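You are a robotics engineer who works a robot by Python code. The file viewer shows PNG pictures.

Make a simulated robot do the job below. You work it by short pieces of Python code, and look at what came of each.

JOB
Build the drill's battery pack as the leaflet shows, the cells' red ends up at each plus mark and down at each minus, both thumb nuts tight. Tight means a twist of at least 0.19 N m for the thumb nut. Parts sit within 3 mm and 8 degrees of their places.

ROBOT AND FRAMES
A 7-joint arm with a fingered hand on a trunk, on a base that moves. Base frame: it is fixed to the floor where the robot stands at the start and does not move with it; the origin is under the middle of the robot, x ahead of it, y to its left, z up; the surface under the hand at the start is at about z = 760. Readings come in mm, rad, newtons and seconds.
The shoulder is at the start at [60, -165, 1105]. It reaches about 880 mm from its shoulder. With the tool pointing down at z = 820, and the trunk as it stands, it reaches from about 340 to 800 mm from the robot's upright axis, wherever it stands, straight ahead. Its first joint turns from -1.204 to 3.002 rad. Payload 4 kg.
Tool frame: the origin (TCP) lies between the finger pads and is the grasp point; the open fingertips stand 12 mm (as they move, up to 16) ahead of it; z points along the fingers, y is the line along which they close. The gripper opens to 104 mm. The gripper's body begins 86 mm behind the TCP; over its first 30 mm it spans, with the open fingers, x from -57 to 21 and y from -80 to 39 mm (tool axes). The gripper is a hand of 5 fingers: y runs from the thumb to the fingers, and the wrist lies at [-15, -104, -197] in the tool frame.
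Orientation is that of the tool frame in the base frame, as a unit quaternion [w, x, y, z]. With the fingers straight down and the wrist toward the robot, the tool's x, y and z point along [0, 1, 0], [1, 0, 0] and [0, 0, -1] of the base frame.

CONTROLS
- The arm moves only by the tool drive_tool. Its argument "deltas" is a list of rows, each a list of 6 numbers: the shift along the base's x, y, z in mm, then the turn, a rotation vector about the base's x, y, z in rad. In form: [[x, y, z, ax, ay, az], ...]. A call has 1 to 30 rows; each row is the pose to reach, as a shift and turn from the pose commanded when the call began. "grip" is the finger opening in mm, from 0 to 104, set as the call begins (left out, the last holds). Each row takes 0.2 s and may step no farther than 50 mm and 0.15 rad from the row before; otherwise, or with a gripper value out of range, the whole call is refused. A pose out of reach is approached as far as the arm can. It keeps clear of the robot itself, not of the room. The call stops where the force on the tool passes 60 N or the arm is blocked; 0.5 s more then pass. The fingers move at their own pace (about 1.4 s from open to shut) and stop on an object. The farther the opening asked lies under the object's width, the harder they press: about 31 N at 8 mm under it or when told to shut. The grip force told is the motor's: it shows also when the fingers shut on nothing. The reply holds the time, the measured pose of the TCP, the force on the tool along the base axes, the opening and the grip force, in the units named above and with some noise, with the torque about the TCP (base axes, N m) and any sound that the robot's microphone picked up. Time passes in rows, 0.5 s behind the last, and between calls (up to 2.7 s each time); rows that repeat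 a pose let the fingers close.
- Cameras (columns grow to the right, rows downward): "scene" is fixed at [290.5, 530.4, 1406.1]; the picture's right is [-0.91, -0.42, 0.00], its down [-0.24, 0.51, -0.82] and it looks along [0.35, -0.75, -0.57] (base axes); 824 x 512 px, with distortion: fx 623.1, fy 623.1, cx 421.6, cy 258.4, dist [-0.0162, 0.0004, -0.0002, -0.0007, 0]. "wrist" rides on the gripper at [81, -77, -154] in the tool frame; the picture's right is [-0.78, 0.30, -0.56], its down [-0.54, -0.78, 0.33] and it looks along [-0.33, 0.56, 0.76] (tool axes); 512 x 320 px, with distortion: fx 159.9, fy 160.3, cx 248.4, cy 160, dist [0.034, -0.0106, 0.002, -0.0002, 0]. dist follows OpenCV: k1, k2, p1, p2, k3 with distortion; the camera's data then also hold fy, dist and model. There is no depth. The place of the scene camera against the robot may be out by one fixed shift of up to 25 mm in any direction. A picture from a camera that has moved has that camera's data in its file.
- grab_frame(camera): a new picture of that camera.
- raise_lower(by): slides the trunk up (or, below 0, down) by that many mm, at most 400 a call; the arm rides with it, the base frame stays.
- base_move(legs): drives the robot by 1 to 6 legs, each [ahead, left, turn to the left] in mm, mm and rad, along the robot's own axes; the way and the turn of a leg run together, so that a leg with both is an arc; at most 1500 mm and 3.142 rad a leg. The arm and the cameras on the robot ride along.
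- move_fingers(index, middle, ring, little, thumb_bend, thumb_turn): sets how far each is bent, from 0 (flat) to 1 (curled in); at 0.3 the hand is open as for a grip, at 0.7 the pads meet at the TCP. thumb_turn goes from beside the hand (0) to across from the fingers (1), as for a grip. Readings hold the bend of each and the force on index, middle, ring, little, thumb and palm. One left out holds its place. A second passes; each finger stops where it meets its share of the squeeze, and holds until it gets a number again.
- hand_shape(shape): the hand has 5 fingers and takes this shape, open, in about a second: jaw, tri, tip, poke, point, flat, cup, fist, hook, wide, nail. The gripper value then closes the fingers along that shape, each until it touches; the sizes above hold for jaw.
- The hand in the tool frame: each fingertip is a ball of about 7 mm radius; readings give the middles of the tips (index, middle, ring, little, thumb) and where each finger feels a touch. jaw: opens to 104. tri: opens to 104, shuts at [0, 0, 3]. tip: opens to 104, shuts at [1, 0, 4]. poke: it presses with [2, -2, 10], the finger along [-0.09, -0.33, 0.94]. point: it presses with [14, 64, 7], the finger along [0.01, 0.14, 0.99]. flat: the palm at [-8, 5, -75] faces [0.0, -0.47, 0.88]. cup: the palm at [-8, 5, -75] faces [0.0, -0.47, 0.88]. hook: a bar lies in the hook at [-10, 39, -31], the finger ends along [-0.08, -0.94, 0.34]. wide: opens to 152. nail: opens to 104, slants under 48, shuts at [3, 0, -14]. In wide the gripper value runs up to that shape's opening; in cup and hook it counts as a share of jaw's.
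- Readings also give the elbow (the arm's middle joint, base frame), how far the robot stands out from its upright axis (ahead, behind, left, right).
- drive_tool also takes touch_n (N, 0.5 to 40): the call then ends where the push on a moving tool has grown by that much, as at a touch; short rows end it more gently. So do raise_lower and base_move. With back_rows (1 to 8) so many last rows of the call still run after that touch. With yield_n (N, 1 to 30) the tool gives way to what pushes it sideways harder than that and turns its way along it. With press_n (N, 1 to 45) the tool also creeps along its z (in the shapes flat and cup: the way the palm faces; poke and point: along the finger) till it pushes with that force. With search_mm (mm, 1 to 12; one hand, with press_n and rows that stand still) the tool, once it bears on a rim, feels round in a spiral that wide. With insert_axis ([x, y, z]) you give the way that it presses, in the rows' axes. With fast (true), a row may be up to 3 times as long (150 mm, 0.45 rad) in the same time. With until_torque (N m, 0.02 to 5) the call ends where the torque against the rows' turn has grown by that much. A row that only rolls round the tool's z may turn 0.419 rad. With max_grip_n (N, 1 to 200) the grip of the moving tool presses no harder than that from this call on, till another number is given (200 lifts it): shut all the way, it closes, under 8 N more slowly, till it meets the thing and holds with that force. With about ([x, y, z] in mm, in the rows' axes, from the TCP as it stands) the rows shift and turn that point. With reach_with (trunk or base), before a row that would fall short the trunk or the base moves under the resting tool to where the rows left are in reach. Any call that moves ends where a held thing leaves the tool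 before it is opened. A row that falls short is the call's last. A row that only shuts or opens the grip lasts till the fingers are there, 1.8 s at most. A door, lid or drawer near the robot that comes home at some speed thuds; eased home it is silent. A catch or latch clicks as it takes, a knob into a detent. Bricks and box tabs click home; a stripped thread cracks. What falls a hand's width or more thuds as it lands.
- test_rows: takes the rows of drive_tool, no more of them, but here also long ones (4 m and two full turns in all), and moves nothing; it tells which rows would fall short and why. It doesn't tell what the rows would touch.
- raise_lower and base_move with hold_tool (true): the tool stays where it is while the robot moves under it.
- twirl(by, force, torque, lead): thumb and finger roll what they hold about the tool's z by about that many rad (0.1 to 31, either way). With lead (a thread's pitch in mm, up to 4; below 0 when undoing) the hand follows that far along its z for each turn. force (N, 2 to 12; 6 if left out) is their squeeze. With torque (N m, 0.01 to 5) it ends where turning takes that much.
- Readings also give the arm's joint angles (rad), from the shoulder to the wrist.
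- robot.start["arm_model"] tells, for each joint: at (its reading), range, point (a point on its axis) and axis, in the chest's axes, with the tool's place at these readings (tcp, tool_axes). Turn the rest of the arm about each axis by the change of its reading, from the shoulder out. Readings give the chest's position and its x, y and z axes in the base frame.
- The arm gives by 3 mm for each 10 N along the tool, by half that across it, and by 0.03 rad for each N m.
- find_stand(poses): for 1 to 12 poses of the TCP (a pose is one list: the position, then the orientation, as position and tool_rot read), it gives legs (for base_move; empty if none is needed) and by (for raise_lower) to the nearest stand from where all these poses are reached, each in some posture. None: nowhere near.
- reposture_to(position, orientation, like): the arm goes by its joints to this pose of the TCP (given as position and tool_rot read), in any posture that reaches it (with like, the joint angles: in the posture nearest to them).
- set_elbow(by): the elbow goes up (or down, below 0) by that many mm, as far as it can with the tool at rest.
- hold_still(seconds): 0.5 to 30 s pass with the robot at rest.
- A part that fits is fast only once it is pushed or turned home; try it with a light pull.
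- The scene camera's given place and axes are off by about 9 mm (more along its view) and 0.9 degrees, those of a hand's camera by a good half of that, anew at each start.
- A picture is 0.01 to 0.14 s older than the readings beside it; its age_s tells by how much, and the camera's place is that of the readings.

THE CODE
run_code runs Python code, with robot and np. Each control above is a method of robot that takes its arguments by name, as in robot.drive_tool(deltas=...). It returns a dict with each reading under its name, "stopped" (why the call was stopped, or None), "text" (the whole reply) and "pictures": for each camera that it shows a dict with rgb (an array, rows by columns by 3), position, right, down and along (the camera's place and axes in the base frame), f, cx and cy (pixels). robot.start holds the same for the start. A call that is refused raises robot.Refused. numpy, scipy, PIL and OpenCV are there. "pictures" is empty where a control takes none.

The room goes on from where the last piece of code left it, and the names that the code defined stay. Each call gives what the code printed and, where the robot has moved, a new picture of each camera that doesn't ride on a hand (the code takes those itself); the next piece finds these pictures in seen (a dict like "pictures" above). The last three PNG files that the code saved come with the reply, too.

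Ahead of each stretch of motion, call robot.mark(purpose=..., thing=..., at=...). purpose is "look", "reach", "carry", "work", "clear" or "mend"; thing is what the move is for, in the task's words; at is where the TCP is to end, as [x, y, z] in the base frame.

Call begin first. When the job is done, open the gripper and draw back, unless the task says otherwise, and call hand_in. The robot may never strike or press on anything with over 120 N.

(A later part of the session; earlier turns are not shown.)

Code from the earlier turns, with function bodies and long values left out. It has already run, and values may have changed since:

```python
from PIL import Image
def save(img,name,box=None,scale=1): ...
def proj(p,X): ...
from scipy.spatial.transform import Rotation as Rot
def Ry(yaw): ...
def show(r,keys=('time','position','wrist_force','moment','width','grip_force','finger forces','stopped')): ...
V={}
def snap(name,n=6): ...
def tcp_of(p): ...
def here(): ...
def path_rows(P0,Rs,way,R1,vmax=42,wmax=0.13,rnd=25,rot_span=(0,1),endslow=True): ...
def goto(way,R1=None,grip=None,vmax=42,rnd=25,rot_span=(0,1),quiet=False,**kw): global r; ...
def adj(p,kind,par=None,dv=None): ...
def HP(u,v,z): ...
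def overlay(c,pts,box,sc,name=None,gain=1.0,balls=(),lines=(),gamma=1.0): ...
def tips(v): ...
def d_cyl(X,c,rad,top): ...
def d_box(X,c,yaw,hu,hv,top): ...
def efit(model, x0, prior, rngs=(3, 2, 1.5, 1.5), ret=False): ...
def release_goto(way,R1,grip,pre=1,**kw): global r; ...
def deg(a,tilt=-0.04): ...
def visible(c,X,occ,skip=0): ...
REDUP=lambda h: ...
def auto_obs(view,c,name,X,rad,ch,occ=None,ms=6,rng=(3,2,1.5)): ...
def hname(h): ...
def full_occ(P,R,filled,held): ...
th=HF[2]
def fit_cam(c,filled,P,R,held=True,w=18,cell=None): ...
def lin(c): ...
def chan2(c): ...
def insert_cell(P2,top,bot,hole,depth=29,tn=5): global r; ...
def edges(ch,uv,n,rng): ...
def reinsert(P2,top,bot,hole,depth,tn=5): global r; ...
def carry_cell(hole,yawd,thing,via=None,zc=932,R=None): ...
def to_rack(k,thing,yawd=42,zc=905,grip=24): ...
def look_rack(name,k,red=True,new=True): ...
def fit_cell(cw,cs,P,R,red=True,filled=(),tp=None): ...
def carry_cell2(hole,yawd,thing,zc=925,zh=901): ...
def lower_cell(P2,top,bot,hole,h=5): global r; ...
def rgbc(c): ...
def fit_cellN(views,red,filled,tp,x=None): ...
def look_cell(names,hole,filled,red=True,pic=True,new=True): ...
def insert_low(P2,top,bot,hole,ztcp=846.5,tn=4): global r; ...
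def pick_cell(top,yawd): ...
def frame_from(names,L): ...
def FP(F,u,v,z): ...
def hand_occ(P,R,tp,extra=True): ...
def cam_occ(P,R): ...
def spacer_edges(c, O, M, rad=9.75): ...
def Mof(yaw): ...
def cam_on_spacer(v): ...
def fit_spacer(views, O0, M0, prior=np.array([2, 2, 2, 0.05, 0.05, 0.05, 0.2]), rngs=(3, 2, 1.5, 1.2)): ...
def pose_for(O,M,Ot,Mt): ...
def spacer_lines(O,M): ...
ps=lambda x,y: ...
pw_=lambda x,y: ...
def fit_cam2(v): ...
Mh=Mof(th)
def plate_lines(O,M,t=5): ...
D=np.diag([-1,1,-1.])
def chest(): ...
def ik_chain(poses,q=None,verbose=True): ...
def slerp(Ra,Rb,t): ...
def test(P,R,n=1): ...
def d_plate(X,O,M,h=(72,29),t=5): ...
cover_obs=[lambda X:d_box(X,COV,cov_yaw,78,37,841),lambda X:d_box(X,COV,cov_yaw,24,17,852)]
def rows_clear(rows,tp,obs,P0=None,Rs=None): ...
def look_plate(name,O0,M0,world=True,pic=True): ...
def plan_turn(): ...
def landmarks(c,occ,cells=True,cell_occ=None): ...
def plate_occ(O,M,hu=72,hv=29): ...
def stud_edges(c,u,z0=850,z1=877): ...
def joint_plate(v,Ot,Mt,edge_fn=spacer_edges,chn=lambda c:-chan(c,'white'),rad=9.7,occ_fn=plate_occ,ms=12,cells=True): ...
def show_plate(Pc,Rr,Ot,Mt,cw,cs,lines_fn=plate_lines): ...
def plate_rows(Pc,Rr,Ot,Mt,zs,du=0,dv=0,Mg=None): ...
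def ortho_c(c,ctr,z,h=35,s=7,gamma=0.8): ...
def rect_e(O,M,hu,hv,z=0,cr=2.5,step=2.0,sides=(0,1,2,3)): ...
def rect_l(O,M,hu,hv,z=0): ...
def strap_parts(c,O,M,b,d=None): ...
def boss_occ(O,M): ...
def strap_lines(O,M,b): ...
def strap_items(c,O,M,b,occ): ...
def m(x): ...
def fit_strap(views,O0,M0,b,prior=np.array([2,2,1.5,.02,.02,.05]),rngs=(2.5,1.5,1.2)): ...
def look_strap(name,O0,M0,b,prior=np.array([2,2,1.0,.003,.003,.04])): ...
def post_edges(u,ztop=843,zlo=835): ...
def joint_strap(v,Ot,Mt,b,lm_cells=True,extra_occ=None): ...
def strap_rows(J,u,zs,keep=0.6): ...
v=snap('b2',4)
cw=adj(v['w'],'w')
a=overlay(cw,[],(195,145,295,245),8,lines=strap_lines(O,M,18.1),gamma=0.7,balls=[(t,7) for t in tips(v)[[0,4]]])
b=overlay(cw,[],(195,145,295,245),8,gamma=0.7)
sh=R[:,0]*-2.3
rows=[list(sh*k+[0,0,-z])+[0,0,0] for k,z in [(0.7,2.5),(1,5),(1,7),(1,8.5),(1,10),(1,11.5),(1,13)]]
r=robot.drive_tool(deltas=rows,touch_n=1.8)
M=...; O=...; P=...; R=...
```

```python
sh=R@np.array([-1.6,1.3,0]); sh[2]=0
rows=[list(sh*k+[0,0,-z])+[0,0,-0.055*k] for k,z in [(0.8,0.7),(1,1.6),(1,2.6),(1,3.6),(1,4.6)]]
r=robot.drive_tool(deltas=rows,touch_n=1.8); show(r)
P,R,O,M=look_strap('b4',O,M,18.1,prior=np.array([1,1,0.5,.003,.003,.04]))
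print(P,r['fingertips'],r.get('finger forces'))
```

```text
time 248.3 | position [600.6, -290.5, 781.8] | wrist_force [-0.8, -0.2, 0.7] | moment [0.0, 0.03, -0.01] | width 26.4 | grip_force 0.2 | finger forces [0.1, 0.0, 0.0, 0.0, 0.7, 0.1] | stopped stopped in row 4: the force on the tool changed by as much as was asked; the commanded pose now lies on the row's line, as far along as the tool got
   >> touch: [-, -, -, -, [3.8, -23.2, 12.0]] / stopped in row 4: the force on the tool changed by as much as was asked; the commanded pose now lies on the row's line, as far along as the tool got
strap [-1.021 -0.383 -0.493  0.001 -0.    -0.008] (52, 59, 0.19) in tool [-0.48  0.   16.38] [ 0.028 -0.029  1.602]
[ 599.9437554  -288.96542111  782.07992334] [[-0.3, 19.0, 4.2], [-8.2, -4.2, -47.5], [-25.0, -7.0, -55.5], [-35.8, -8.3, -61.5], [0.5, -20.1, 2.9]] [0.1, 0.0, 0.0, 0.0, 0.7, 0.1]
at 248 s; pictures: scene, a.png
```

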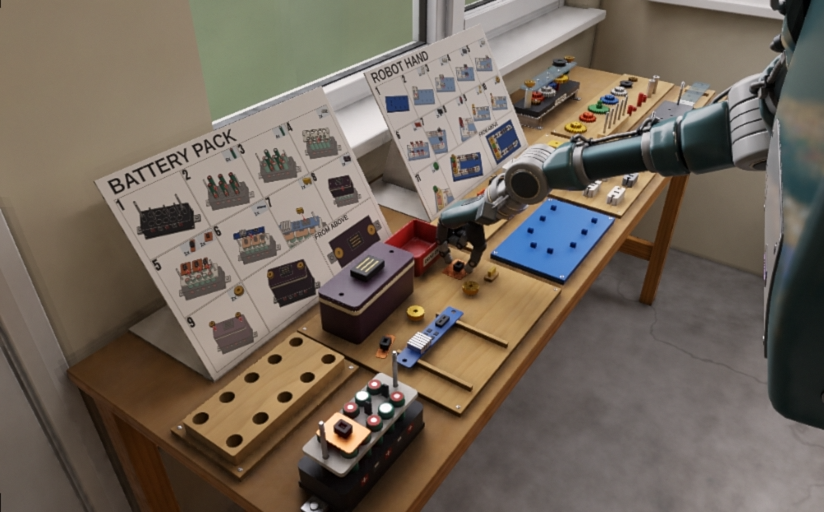

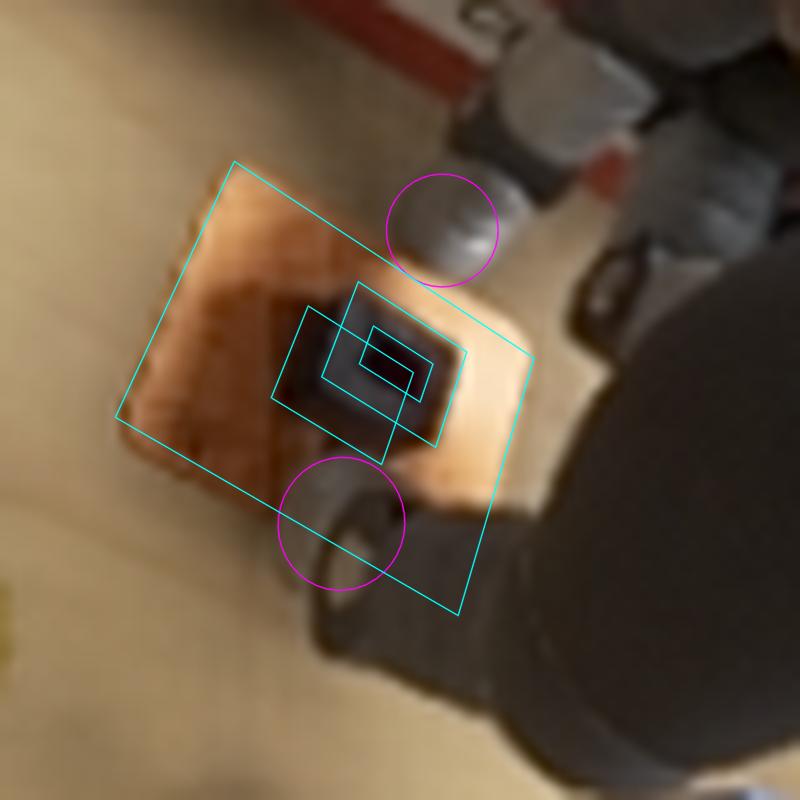

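```python
v=V['b4']; P,R=tcp_of(v['w']); cw=adj(v['w'],'w'); occ=hand_occ(P,R,r['fingertips'])
def fit_fixed(views,O0,M0,b,rngs=(2.5,1.5,1.2)):
    its=[(c,rgbc(c),strap_items(c,O0,M0,b,o)) for c,o in views]
    def pose(x): return O0+[x[0],x[1],0],Rot.from_rotvec([0,0,x[2]]).as_matrix()@M0
    def m(x):
        O,M=pose(x)
        return [(c,ch,*[e[m_] for e in p_],8) for c,ch,ms_ in its for p_,m_ in zip(strap_parts(c,O,M,b),ms_) if m_.any()]
    x,i=efit(m,np.zeros(3),np.array([3,3,.1]),rngs); return (*pose(x),x,i)
ims=[]
for zt in (11.5,13,14.5):
    Ot=np.array([1.3,-1.7,12.7]); Ot=np.array([81,-77,-154])+(Ot-[81,-77,-154])*(zt+154)/(12.7+154)
    O,M2,x,i=fit_fixed([(cw,occ)],P+R@Ot,M,18.1); print(zt,np.round(x,3),i,np.round(R.T@(O-P),2),np.round(Rot.from_matrix(R.T@M2@D).as_rotvec(),3))
    ims.append(overlay(cw,[],(205,155,285,235),7,lines=strap_lines(O,M2,18.1),gamma=0.7))
save(np.hstack(ims),'a.png')
```

```text
11.5 [0.966 0.129 0.052] (54, 57, 0.18) [ 2.18 -1.32 11.53] [ 0.029 -0.028  1.55 ]
13 [-0.086 -0.016 -0.016] (53, 58, 0.27) [ 1.12 -1.65 13.  ] [ 0.028 -0.029  1.618]
14.5 [-0.076  0.034 -0.003] (53, 57, 0.22) [ 0.46 -0.97 14.5 ] [ 0.028 -0.029  1.605]
at 248 s; pictures: a.png
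```

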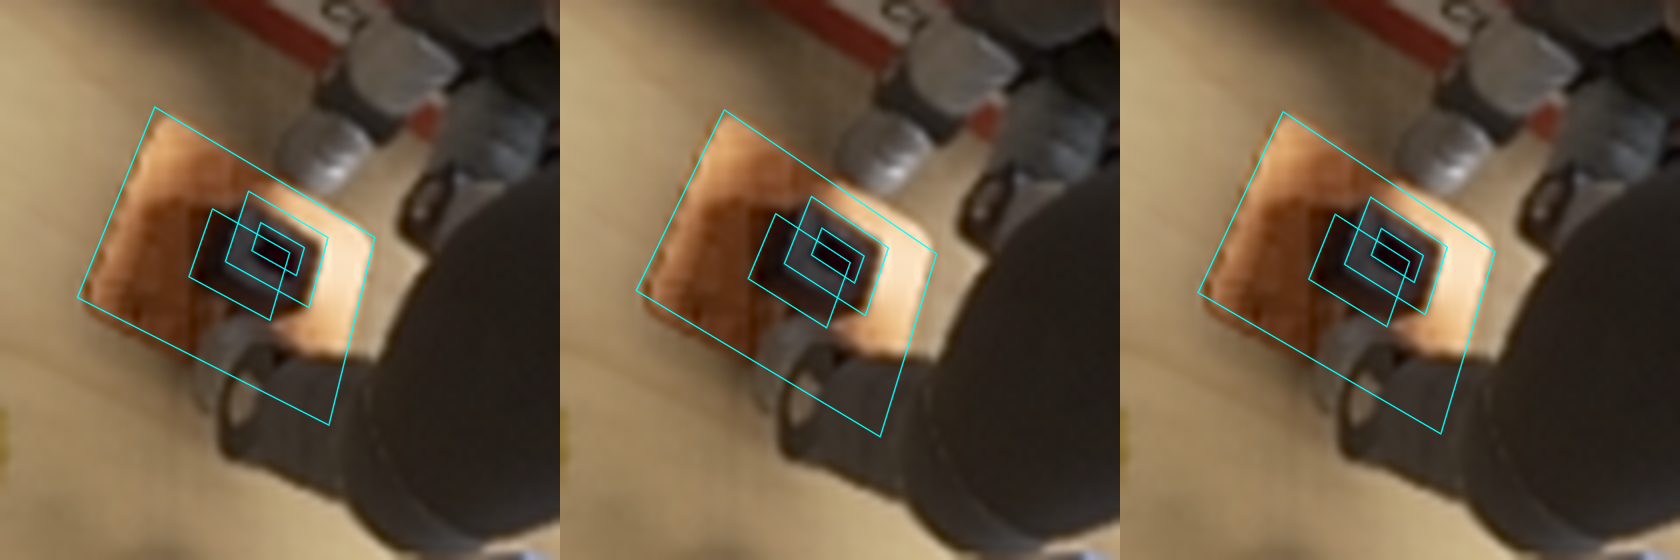

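```python
sh=R@np.array([0.8,-0.6,0]); sh[2]=1.3
r=robot.drive_tool(deltas=[list(sh)+[0,0,0]]*5,grip=0,max_grip_n=6); show(r); print(r['fingertips'])
v=snap('b5',4); P,R=tcp_of(v['w']); cw=adj(v['w'],'w'); occ=hand_occ(P,R,r['fingertips'])
O,M2,x,i=fit_fixed([(cw,occ)],P+R@np.array([0.3,-1,14]),M,18.1); print(P,np.round(x,3),i,np.round(R.T@(O-P),2),np.round(Rot.from_matrix(R.T@M2@D).as_rotvec(),3))
overlay(cw,[],(205,155,285,235),10,'a.png',lines=strap_lines(O,M2,18.1),gamma=0.7,balls=[(t,7) for t in tips(v)[[0,4]]]);
```

```text
time 249.7 | position [600.8, -290.4, 782.5] | wrist_force [-0.1, -0.6, 0.0] | moment [-0.01, -0.02, -0.03] | width 11.0 | grip_force 6.3 | finger forces [5.2, 0.0, 0.0, 0.0, 5.4, 0.0] | stopped None
   >> mean force: [-0.11, -0.09, 0.85] / touch: [[0.8, 5.6, 4.0], -, -, -, [0.8, -7.7, 3.8]]
[[1.2, 10.8, 5.2], [-8.2, -4.6, -50.1], [-25.4, -6.8, -59.1], [-35.4, -8.0, -65.1], [-0.4, -12.8, 3.1]]
[ 600.21816321 -288.67768199  782.74550042] [0.49  0.103 0.119] (44, 51, 0.4) [ 0.49 -0.54 14.02] [ 0.027 -0.027  1.483]
at 250 s; pictures: scene, a.png
```

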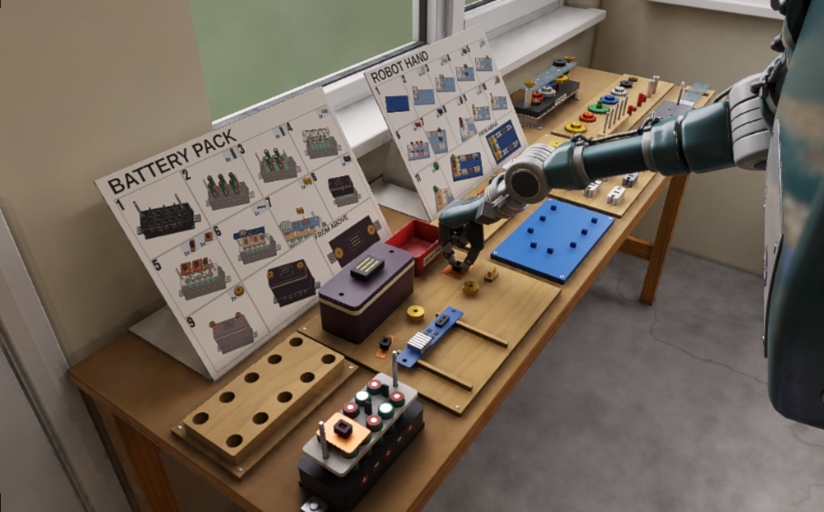

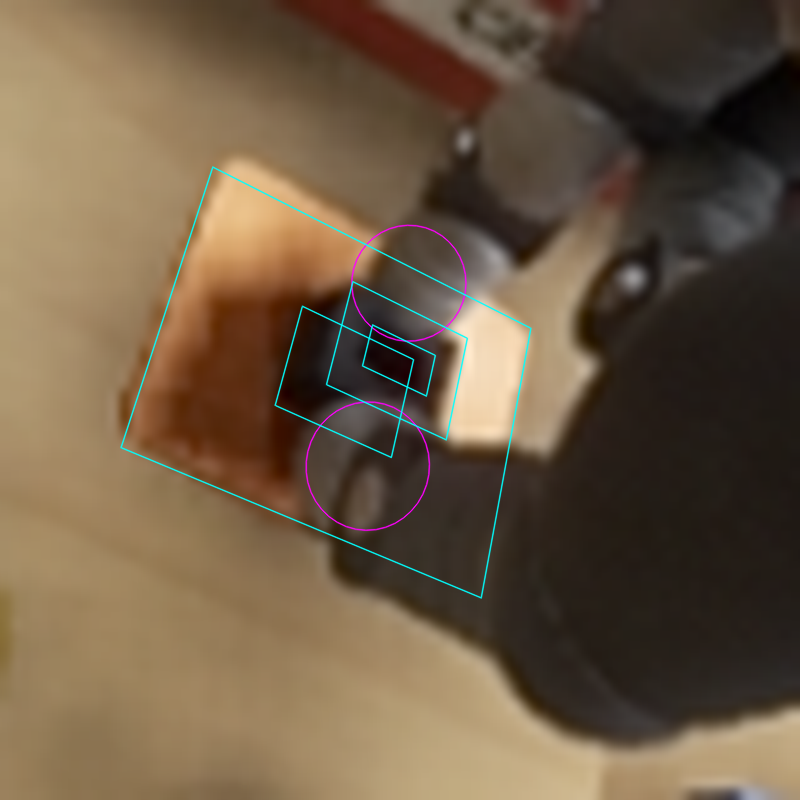

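```python
OtB=R.T@(O-P); MtB=R.T@M2
Rg=deg(90); rv=Rot.from_matrix(Mh.T@Rg@MtB).as_rotvec(); print('rel',np.round(rv,3))
Rg=Rot.from_rotvec([0,0,-rv[2]*0.6]).as_matrix()@Rg
Pg=HP(11,0,850)-Rg@OtB; print(Pg)
robot.mark(purpose='carry',thing='large strap',at=list(np.round(Pg-[0,0,16],1)))
goto([P+[0,0,40],[P[0]-8,P[1]+70,908],[Pg[0],Pg[1],908],Pg],Rg,vmax=32,rnd=28,rot_span=(0.1,0.85))
print(r['fingertips'])
v=snap('b6',4); J=joint_strap(v,OtB,MtB,18.1)
```

```text
rel [0.001 0.005 0.087]
[560.13319698  98.89369131 864.02721043]
time 254.8 | position [559.4, 97.1, 865.3] | wrist_force [0.7, -1.0, -0.4] | moment [0.02, 0.0, -0.03] | width 9.0 | grip_force 6.4 | finger forces [5.1, 0.0, 0.0, 0.0, 5.2, 0.0] | stopped None
   >> touch: [[0.8, 6.5, 4.6], -, -, -, [1.3, -7.4, 2.6]]
   tcp [559.9  99.7 865.5] err [-0.3  0.8  1.4] rot err [ 0.0065 -0.0046 -0.0039] rows 21
[[1.2, 10.8, 5.2], [-8.4, -2.1, -57.5], [-25.9, -3.7, -65.6], [-37.0, -5.3, -70.8], [1.6, -14.2, 2.9]]
hand corr [-0.48  0.86 -2.19] [-0.0003 -0.004  -0.0013] (238, 267, 0.18) n lm [86, 63, 14] [np.int64(34), np.int64(12), np.int64(6)] [np.int64(33), np.int64(12), np.int64(7)]
in tool [ 1.45 -0.32 14.55] [0.015 0.02  1.559] | in holder [  9.17  -1.13 849.1 ] [-0.0135  0.0513 -0.0452]
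at 255 s; pictures: scene, a.png
```

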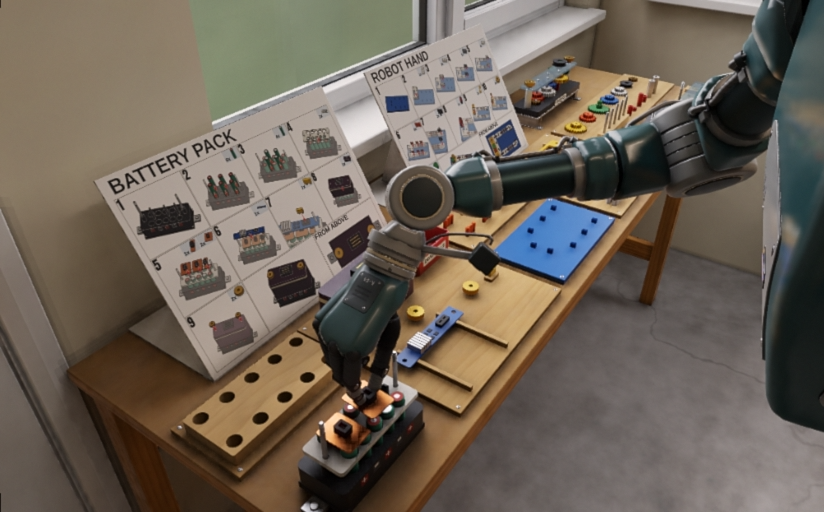

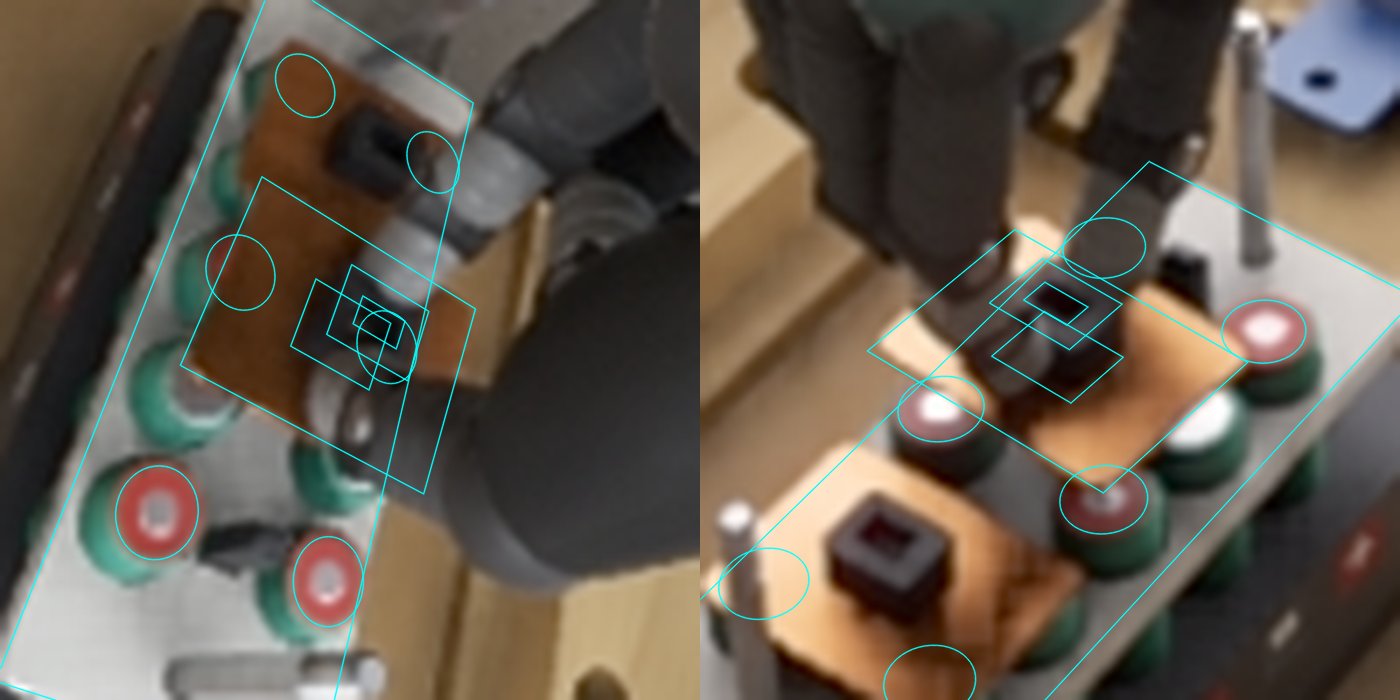

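```python
for k in range(3):
    J=joint_strap(v,J[2],J[3],18.1)
```

```text
hand corr [-0.42  0.87 -1.85] [-0.0008 -0.0032 -0.001 ] (237, 269, 0.18) n lm [86, 63, 14] [np.int64(34), np.int64(12), np.int64(7)] [np.int64(34), np.int64(12), np.int64(7)]
in tool [ 1.31 -0.3  14.63] [0.009 0.015 1.561] | in holder [  9.2   -1.08 849.24] [-0.0069  0.0515 -0.047 ]
hand corr [-0.36  0.83 -1.78] [-0.0008 -0.0029 -0.0008] (237, 269, 0.19) n lm [86, 63, 14] [np.int64(34), np.int64(12), np.int64(7)] [np.int64(34), np.int64(12), np.int64(7)]
in tool [ 1.27 -0.31 14.63] [0.007 0.015 1.567] | in holder [  9.25  -1.04 849.28] [-0.006   0.0527 -0.0529]
hand corr [-0.38  0.81 -1.77] [-0.0006 -0.0029 -0.0008] (236, 267, 0.18) n lm [86, 63, 14] [np.int64(34), np.int64(11), np.int64(7)] [np.int64(33), np.int64(12), np.int64(7)]
in tool [ 1.26 -0.28 14.69] [0.008 0.016 1.565] | in holder [  9.21  -1.05 849.24] [-0.0071  0.0525 -0.0504]
at 255 s; pictures: a.png
```

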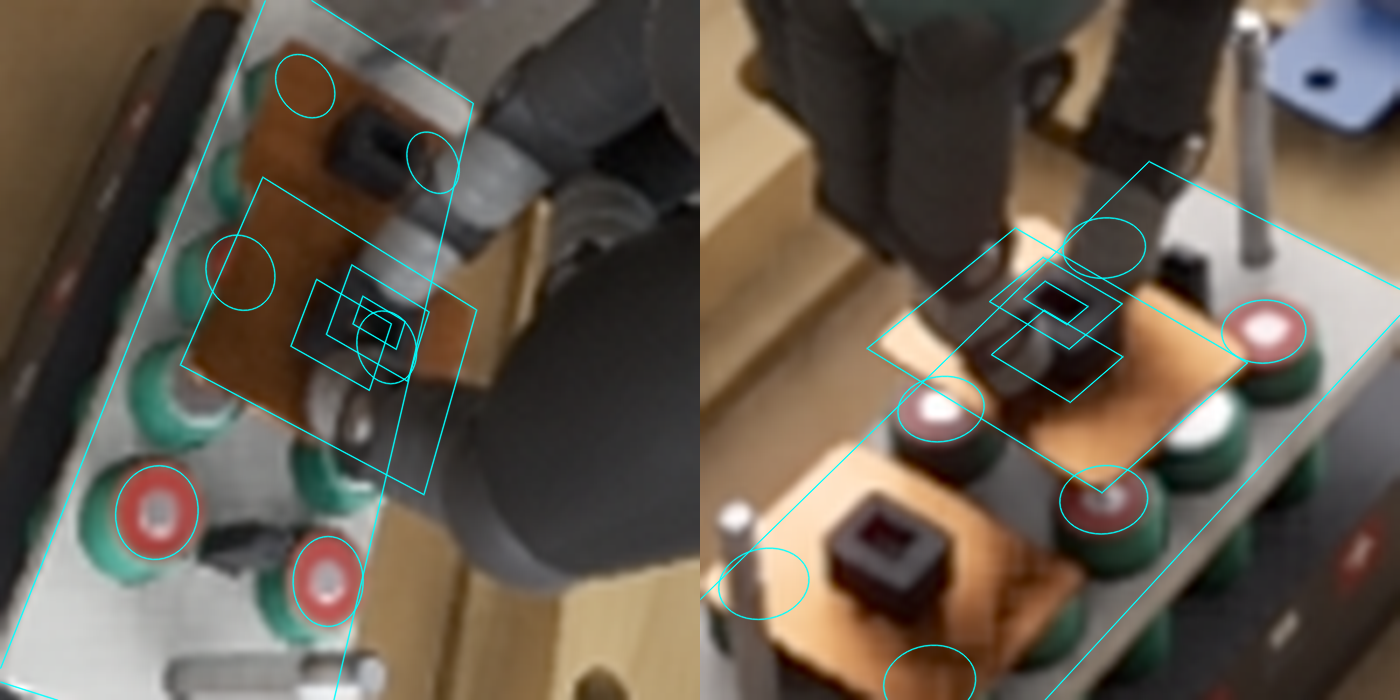

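```python
Pc,Rr,o_,m_=J
for t in (-0.05,-0.10):
    m0=m_@Rot.from_rotvec([0,t,0]).as_matrix()
    J2=joint_strap(v,o_+[0,0,-0.5],m0,18.1); J2=joint_strap(v,J2[2],J2[3],18.1)
    Image.open('a.png').save('t%d.png'%int(-t*100))
```

```text
hand corr [-0.42  0.84 -2.09] [-0.0003 -0.0037 -0.0012] (240, 270, 0.18) n lm [86, 63, 14] [np.int64(34), np.int64(12), np.int64(7)] [np.int64(35), np.int64(12), np.int64(7)]
in tool [ 1.39 -0.32 14.51] [0.013 0.011 1.558] | in holder [  9.18  -1.08 849.21] [-0.0072  0.0468 -0.0445]
hand corr [-0.41  0.85 -1.88] [-0.0007 -0.0032 -0.001 ] (237, 269, 0.19) n lm [86, 63, 14] [np.int64(34), np.int64(12), np.int64(7)] [np.int64(34), np.int64(12), np.int64(7)]
in tool [ 1.32 -0.31 14.6 ] [0.01  0.011 1.56 ] | in holder [  9.22  -1.09 849.25] [-0.0057  0.0484 -0.0464]
hand corr [-0.47  0.85 -1.51] [-0.0014 -0.0026 -0.0004] (233, 267, 0.18) n lm [86, 63, 14] [np.int64(34), np.int64(11), np.int64(7)] [np.int64(34), np.int64(11), np.int64(7)]
in tool [ 1.44 -1.65 14.23] [ 0.094 -0.073  1.592] | in holder [ 10.66  -1.47 849.82] [-0.0093 -0.0592 -0.0797]
hand corr [-0.45  0.86 -1.57] [-0.0013 -0.0026 -0.0005] (234, 269, 0.19) n lm [86, 63, 14] [np.int64(33), np.int64(12), np.int64(7)] [np.int64(34), np.int64(12), np.int64(8)]
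in tool [ 1.4  -1.7  14.23] [ 0.098 -0.08   1.591] | in holder [ 10.69  -1.41 849.76] [-0.0076 -0.0661 -0.0788]
at 255 s; pictures: t5.png, a.png, t10.png
```

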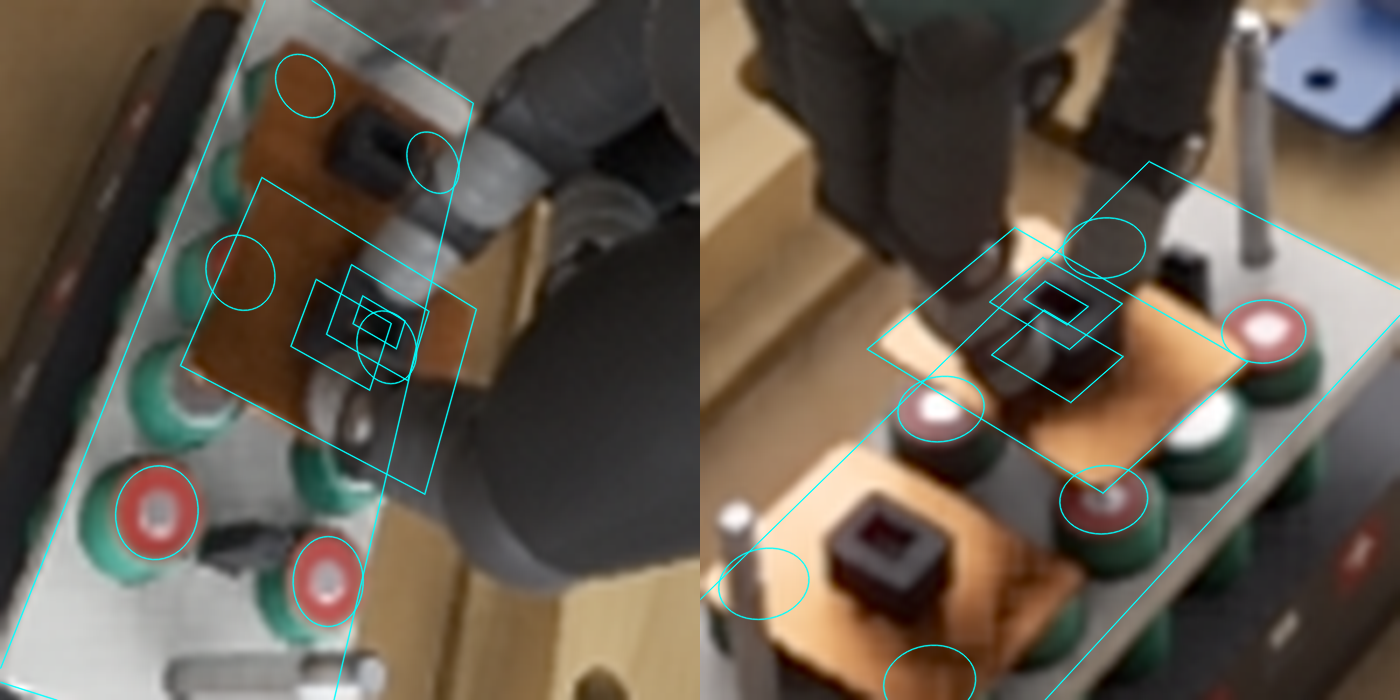

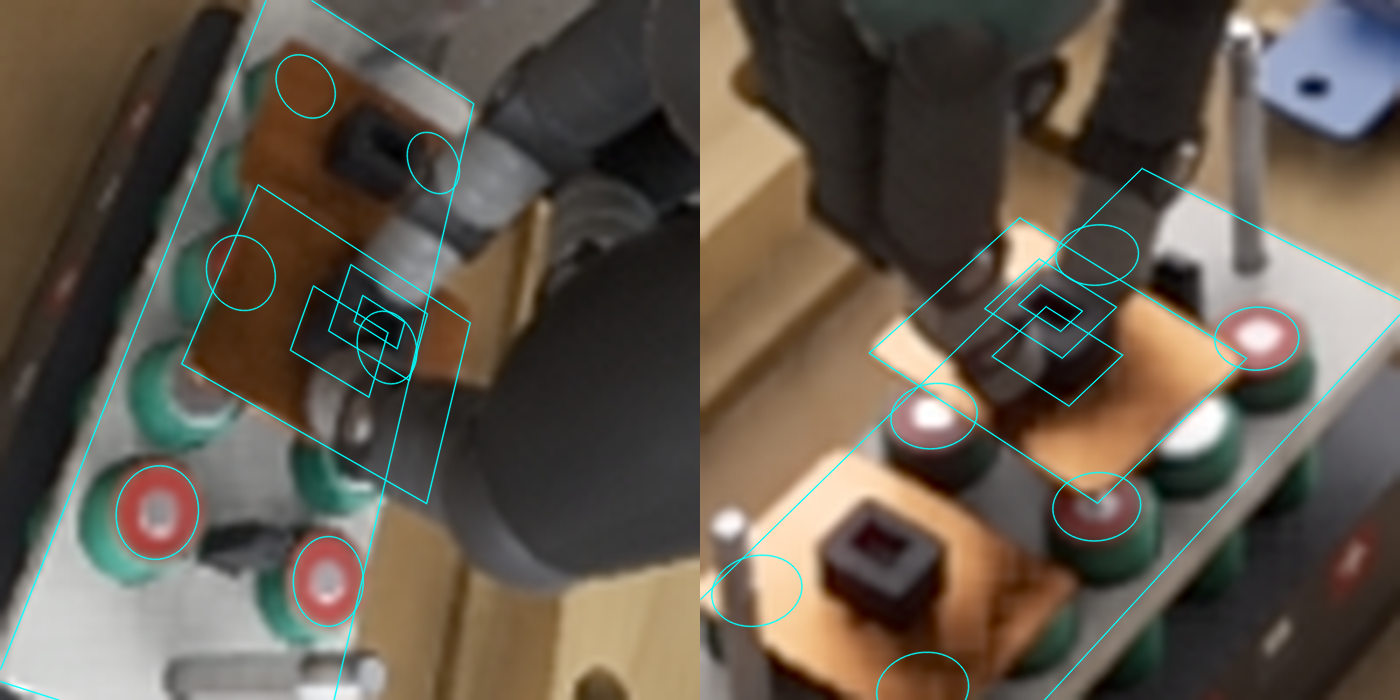

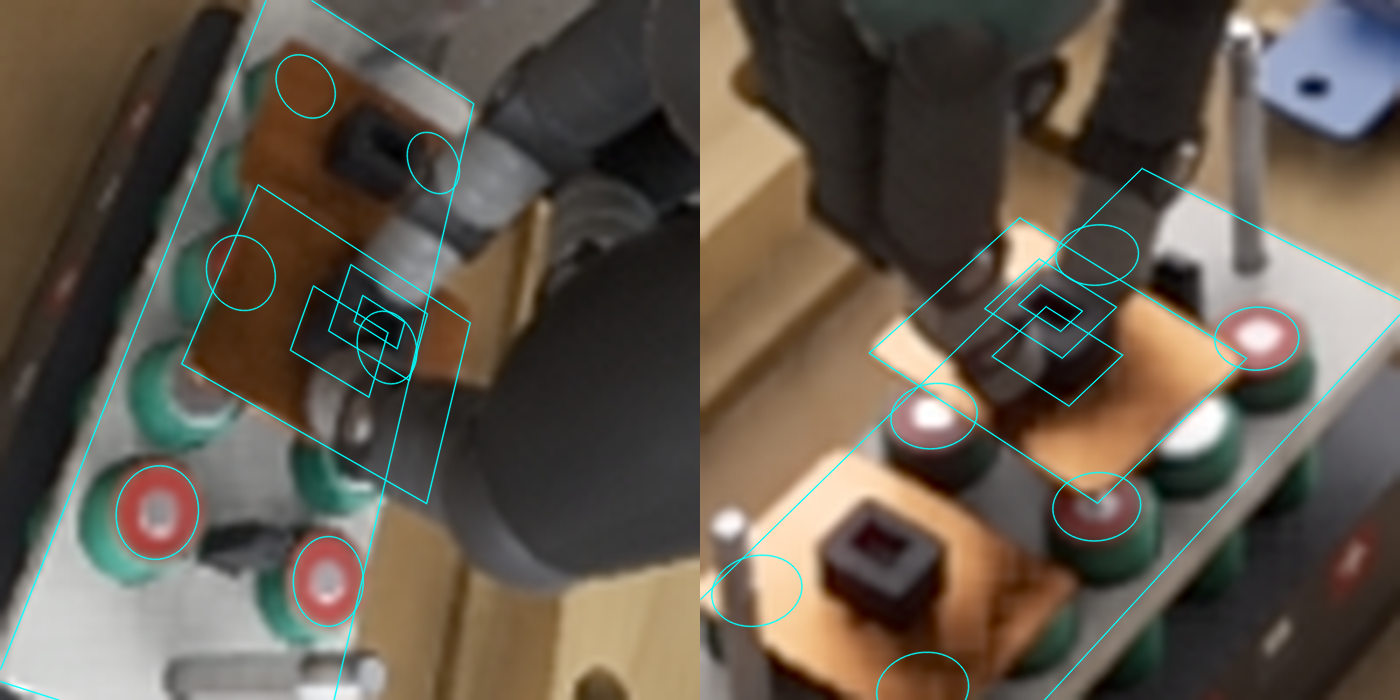

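```python
v=snap('b7',12); cw=adj(v['w'],'w'); cs=adj(v['s'],'s')
q=proj(cs,HP(10,-1,849.5))[0].astype(int)
save(np.hstack([overlay(cw,[],(205,160,275,230),11,gamma=0.55),overlay(cs,[],(q[0]-35,q[1]-35,q[0]+35,q[1]+35),11,gamma=0.7)]),'b.png')
Jm=(J[0],J[1],(J[2]+J2[2])/2,J[3]@Rot.from_rotvec(0.5*Rot.from_matrix(J[3].T@J2[3]).as_rotvec()).as_matrix())
J3=joint_strap(v,Jm[2],Jm[3],18.6)
J3=joint_strap(v,J3[2],J3[3],18.6)
```

```text
hand corr [-0.39  0.92 -1.38] [-0.0017 -0.0021 -0.0005] (240, 270, 0.19) n lm [86, 63, 14] [np.int64(34), np.int64(12), np.int64(7)] [np.int64(35), np.int64(12), np.int64(7)]
in tool [ 2.08 -0.82 13.27] [ 0.053 -0.045  1.579] | in holder [  9.83  -2.07 850.88] [-0.0002 -0.0159 -0.0653]
hand corr [-0.34  0.86 -1.6 ] [-0.0012 -0.0025 -0.0007] (240, 269, 0.17) n lm [86, 63, 14] [np.int64(33), np.int64(12), np.int64(7)] [np.int64(34), np.int64(12), np.int64(8)]
in tool [ 2.23 -0.84 13.03] [ 0.051 -0.047  1.579] | in holder [  9.83  -2.1  850.96] [ 0.0022 -0.0158 -0.0659]
at 255 s; pictures: b.png, a.png
```

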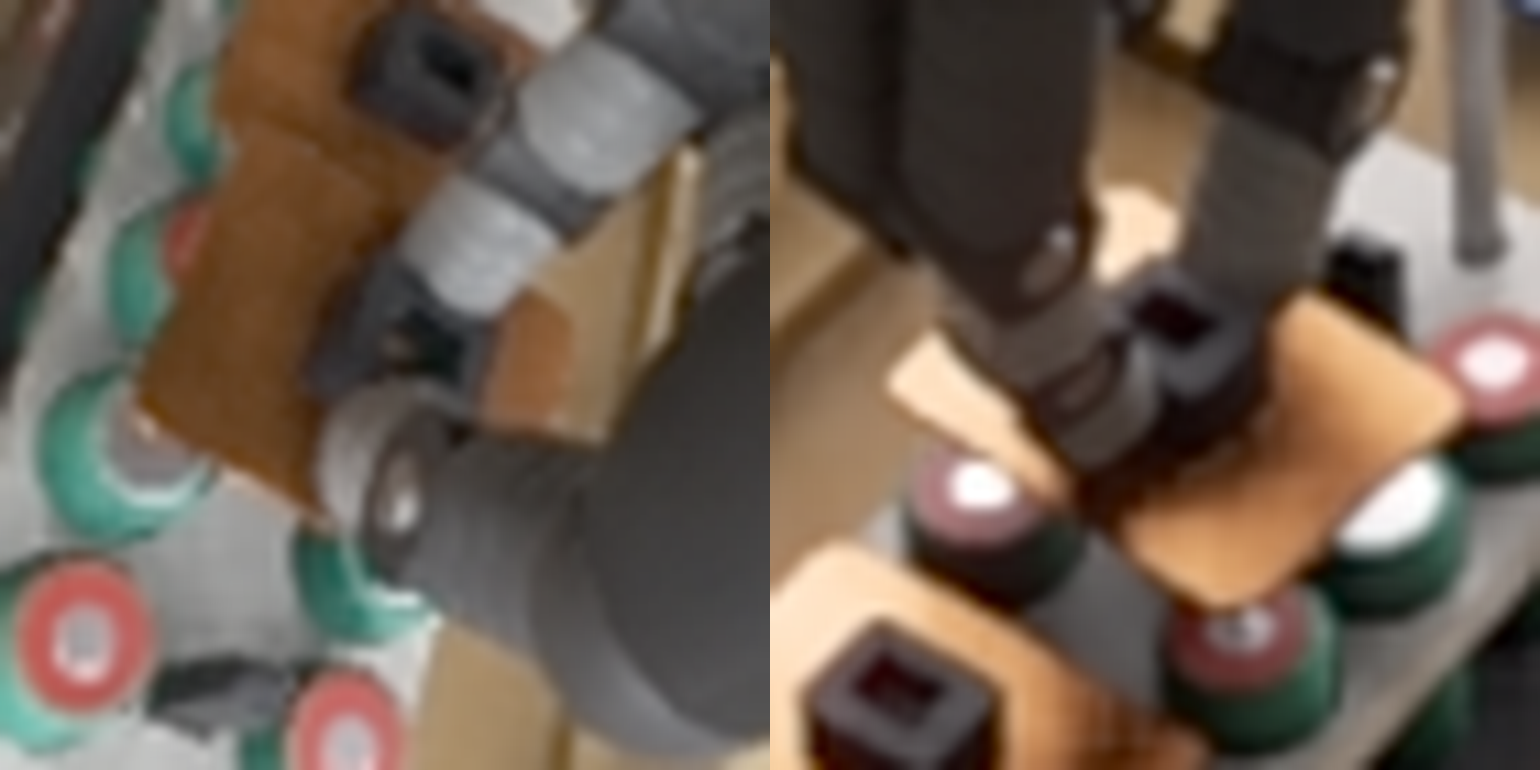

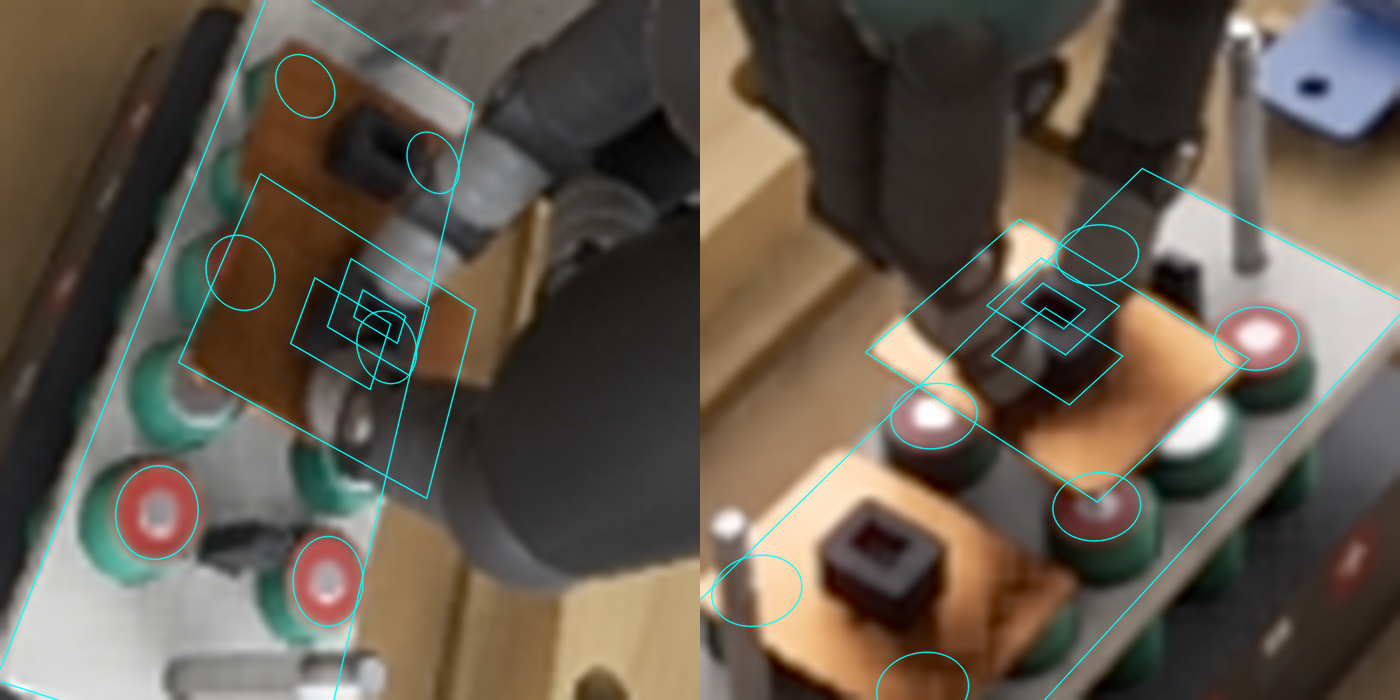

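```python
Jf=(J3[0],J3[1],np.array([1.7,-0.95,13.8]),J3[3])
rows=strap_rows(Jf,11,[849,847.5,846,844.5,843,841.5,840,838,836,834.5,833.3,832.3],keep=1.0)
print(np.round(rows[1],3))
r=robot.drive_tool(deltas=rows,touch_n=2.2); show(r)
v=snap('b8',6); J=joint_strap(v,Jf[2],Jf[3],18.5); print(here()[0])
```

```text
[ 1.381 -1.208 -2.689  0.     0.001  0.066]
time 257.7 | position [561.5, 97.3, 849.6] | wrist_force [0.0, 0.6, 2.2] | moment [-0.04, -0.03, 0.01] | width 8.7 | grip_force 6.1 | finger forces [6.1, 0.1, 0.1, 0.0, 6.3, 0.0] | stopped stopped in row 12: the force on the tool changed by as much as was asked; the commanded pose now lies on the row's line, as far along as the tool got
   >> touch: [[1.1, 6.3, 4.0], -, -, -, [0.7, -9.2, 5.2]] / stopped in row 12: the force on the tool changed by as much as was asked; the commanded pose now lies on the row's line, as far along as the tool got
hand corr [ 0.13  1.58 -1.33] [-0.0014 -0.0058 -0.0014] (230, 256, 0.19) n lm [91, 50, 11] [np.int64(35), np.int64(11), np.int64(8)] [np.int64(31), np.int64(12), np.int64(7)]
in tool [ 1.46 -0.4  13.76] [ 0.074 -0.011  1.579] | in holder [ 10.88   0.14 834.81] [-0.0344 -0.0068 -0.0036]
[560.03028015  97.40738323 849.47252352]
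at 258 s; pictures: scene, a.png
```

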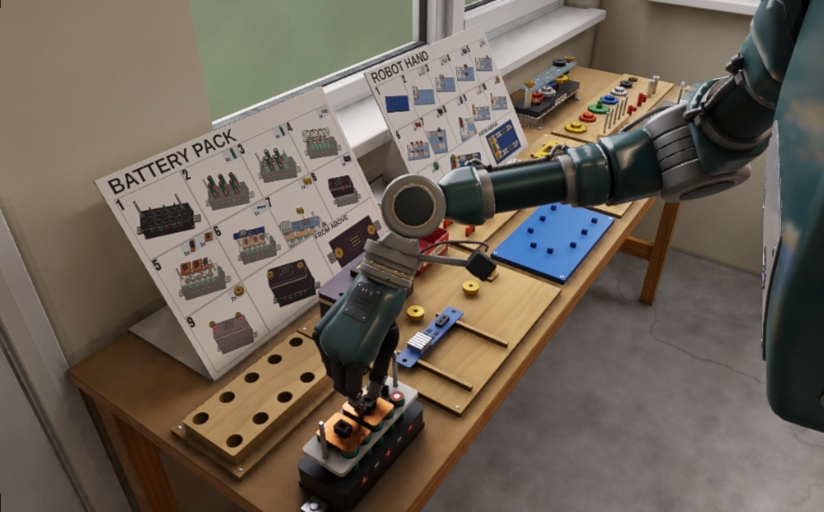

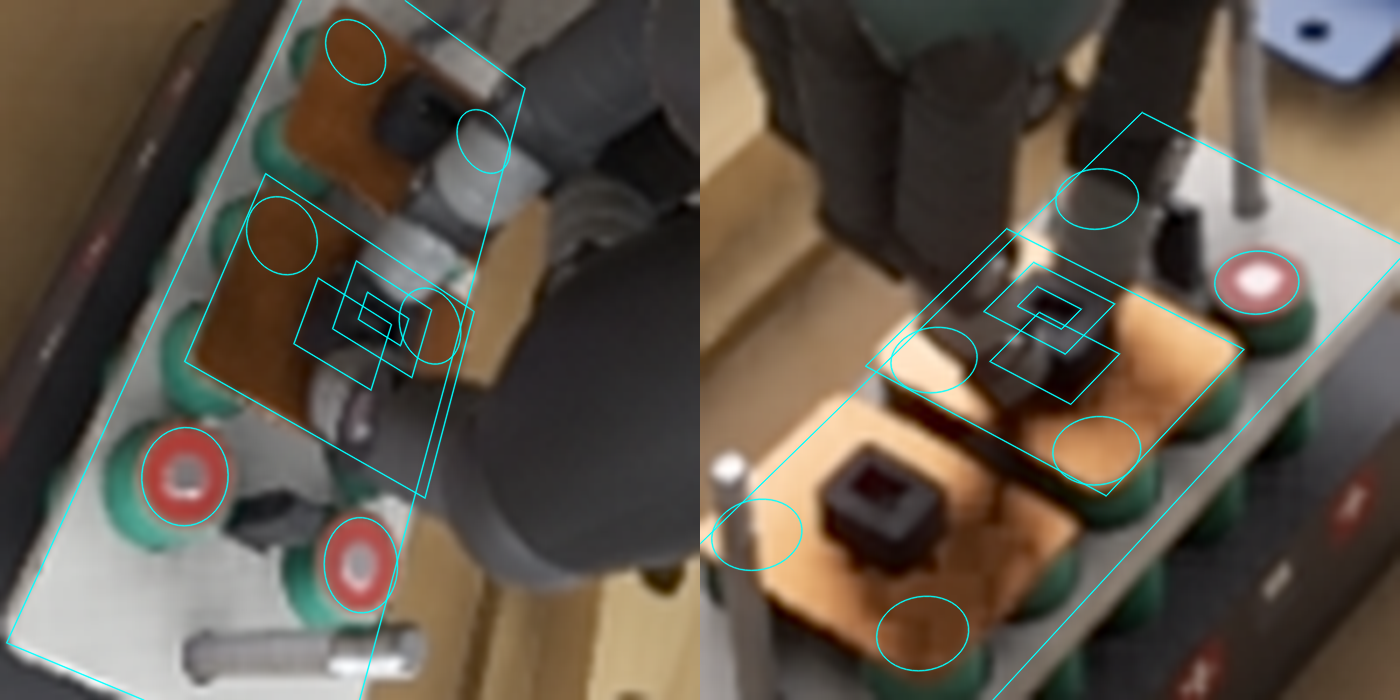

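```python
tp_open=[[-0.3,20,4.2],[-8.2,-4.2,-47.5],[-25,-7,-55.5],[-35.8,-8.3,-61.5],[1.5,-21.5,3.7]]
tp_shut=[[1.2,13,5.2],[-8.4,-2.1,-57.5],[-25.9,-3.7,-65.6],[-37,-5.3,-70.8],[0.1,-15,2.4]]
def leanR(yaw,l,tilt=-0.04): return Ry(yaw)@Rot.from_rotvec([tilt,0,0]).as_matrix()@Rot.from_rotvec([0,-np.radians(l),0]).as_matrix()
print(np.round(leanR(th,25),2))
stud=[lambda X,u=u:d_cyl(X,HP(u,0,0),3,880) for u in(-64,64)]
knobs=[lambda X,u=u:d_box(X,HP(u,0,0),th,6.5,8.5,846.5) for u in(-33,11)]
yC=np.radians(97.5)
for l in (0,10,15,20,25,30):
    Rp=leanR(th,l); Pp=HP(44,0,834.5+10)-Rp@[0.5,-0.8,4]
    Rk=leanR(yC,l); Pk=np.array([623.3,-63.9,766.4+10])-Rk@[0.5,-0.8,4]
    o=[]
    for tp in (tp_open,tp_shut):
        C,Rr=hand_occ(Pp,Rp,tp); o+= [min((f(C)-Rr+1.5).min() for f in stud),min((f(C)-Rr+1.5).min() for f in knobs)]
        C,Rr=hand_occ(Pk,Rk,tp); o+= [min((f(C)-Rr+1.5).min() for f in cover_obs)]
    print(l,np.round(o,1))
l=22
Rp=leanR(th,l); Pp=HP(44,0,834.5+10)-Rp@[0.5,-0.8,4]
Rk=leanR(yC,l); Pk=np.array([623.3,-63.9,766.4+10])-Rk@[0.5,-0.8,4]
ik_chain([(Pk+[0,0,100],Rk),(Pk,Rk),(Pk+[0,0,110],Rk),(Pp+[0,0,60],slerp(Rk,Rp,0.5) ),(Pp+[0,0,50],Rp),(Pp,Rp)]);
test(Pk,Rk); test(Pp,Rp)
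```

```text
[[ 0.17  0.99 -0.03]
 [ 0.89 -0.16 -0.42]
 [-0.42  0.04 -0.91]]
0 [-2.2 20.3 -7.8 -0.4 19.3 -7.8]
10 [-1.2 20.2 -7.6  6.3 19.1 -7.5]
15 [ 0.5 20.2 -4.7  9.7 18.7 -2.5]
20 [ 2.7 20.  -0.1 12.  18.1  2.9]
25 [ 5.5 19.6  4.6 13.8 17.4  8.5]
30 [ 8.7 19.1  9.6 13.9 16.7 14.2]
[622. -63. 880.] [ 0.16  0.89 -0.32  1.49  1.66 -1.16 -1.9 ] err 0.0 margin 0.85 elbow [ 263. -210. 1120.] wrist [ 577. -182. 1065.]
[622. -63. 780.] [ 0.19  0.69 -0.32  1.18  1.58 -1.15 -2.15] err 0.1 margin 0.85 elbow [ 277. -163. 1076.] wrist [ 577. -182.  965.]
[622. -63. 890.] [ 0.15  0.87 -0.27  1.52  1.63 -1.2  -1.88] err 0.0 margin 0.81 elbow [ 261. -208. 1117.] wrist [ 577. -182. 1075.]
[555.  67. 908.] [-0.02  0.88 -0.64  2.22  0.18 -0.93  0.14] err 0.0 margin 0.29 elbow [ 219. -205. 1108.] wrist [ 433.   33. 1093.]
[555.  67. 898.] [-0.15  0.12 -0.41  2.1  -0.6  -1.47  0.4 ] err 0.0 margin 0.42 elbow [174.  15. 997.] wrist [ 455.  145. 1083.]
[555.  67. 848.] [-0.17  0.17 -0.44  1.96 -0.6  -1.37  0.53] err 0.0 margin 0.55 elbow [170.   1. 999.] wrist [ 455.  145. 1033.]
every row is in reach
fingertips at the last pose, as now bent (base frame): [[622.0, -54.0, 777.0], [609.0, -71.0, 837.0], [624.0, -71.0, 850.0], [632.0, -72.0, 860.0], [625.0, -78.0, 777.0]]
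every row is in reach
fingertips at the last pose, as now bent (base frame): [[567.0, 64.0, 845.0], [554.0, 81.0, 905.0], [550.0, 68.0, 918.0], [547.0, 60.0, 928.0], [543.0, 68.0, 845.0]]
at 258 s; pictures: scene
```

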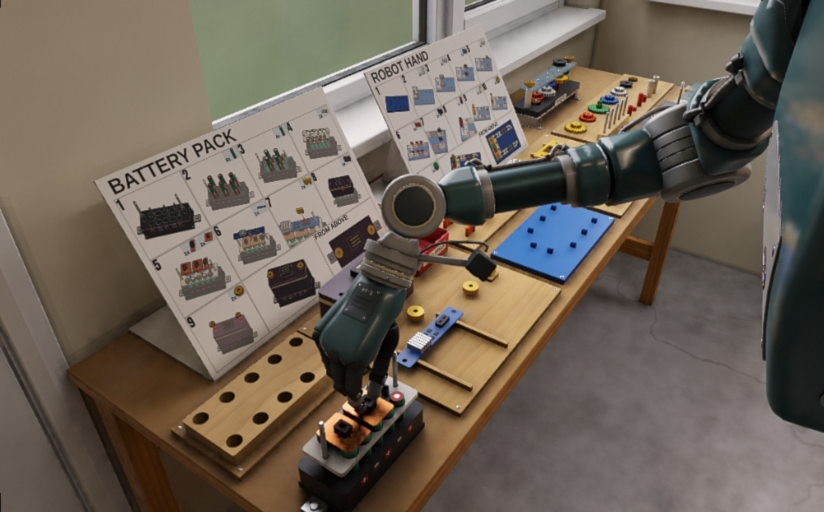

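```python
LEAN=28
Rk=leanR(yC,LEAN); Pk=np.array([623.3,-63.9,766.4+10+1.5])-Rk@[0.5,-0.8,4]
P0,Rs=here()
way=[P0+[0,0,58],[Pk[0]-14,Pk[1]+8,900],Pk+[-4,0,45],Pk+[0,0,13]]
rows=path_rows(P0,Rs,way,Rk,rnd=30,rot_span=(0.12,0.75))
obs=stud+knobs+cover_obs
print(rows_clear(rows,tp_open,stud),rows_clear(rows,tp_open,cover_obs))
```

```text
[2.4, 9.8, 12.5, 18.2, 30.3, 47.7, 67.7, 71.5, 74.8, 76.9] [99.0, 99.0, 99.0, 99.0, 81.8, 64.9, 37.3, 25.7, 22.2, 10.0]
at 258 s; pictures: none, as the robot has not moved
```

```python
robot.mark(purpose='reach',thing='small strap',at=list(np.round(Pk,1)))
release_goto(way,Rk,21,pre=2,rot_span=(0.12,0.75))
v=snap('c0',6); P,R=tcp_of(v['w']); cw=adj(v['w'],'w'); cs=adj(v['s'],'s'); occ=hand_occ(P,R,r['fingertips'])
OC=np.array([623.3,-63.9,766.4]); MC=Mof(yC)
q=proj(cs,OC)[0].astype(int)
save(np.hstack([overlay(cw,[],(195,155,275,235),9,lines=strap_lines(OC,MC,8),gamma=0.7,balls=[(t,7) for t in tips(v)[[0,4]]]),overlay(cs,[],(q[0]-40,q[1]-40,q[0]+40,q[1]+40),9,lines=strap_lines(OC,MC,8),gamma=0.7)]),'a.png')
q=proj(cs,HP(0,0,835))[0].astype(int)
overlay(cs,[],(q[0]-70,q[1]-60,q[0]+70,q[1]+60),7,'b.png',lines=strap_lines(HP(11,0,834.5),Mh,18.3)+strap_lines(HP(-33,0,834.5),Mh,18.3),gamma=0.7);
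```

```text
time 261.4 | position [622.9, -65.6, 794.3] | wrist_force [0.5, 0.4, -0.1] | moment [0.05, -0.02, -0.06] | width 18.4 | grip_force 0.1 | finger forces [0.1, 0.1, 0.0, 0.1, 0.0, 0.0] | stopped None
   tcp [621.4 -64.  793.4] err [-0.4 -0.6 -1.3] rot err [ 0.0018 -0.0022 -0.0034] rows 12
at 261 s; pictures: scene, a.png, b.png
```

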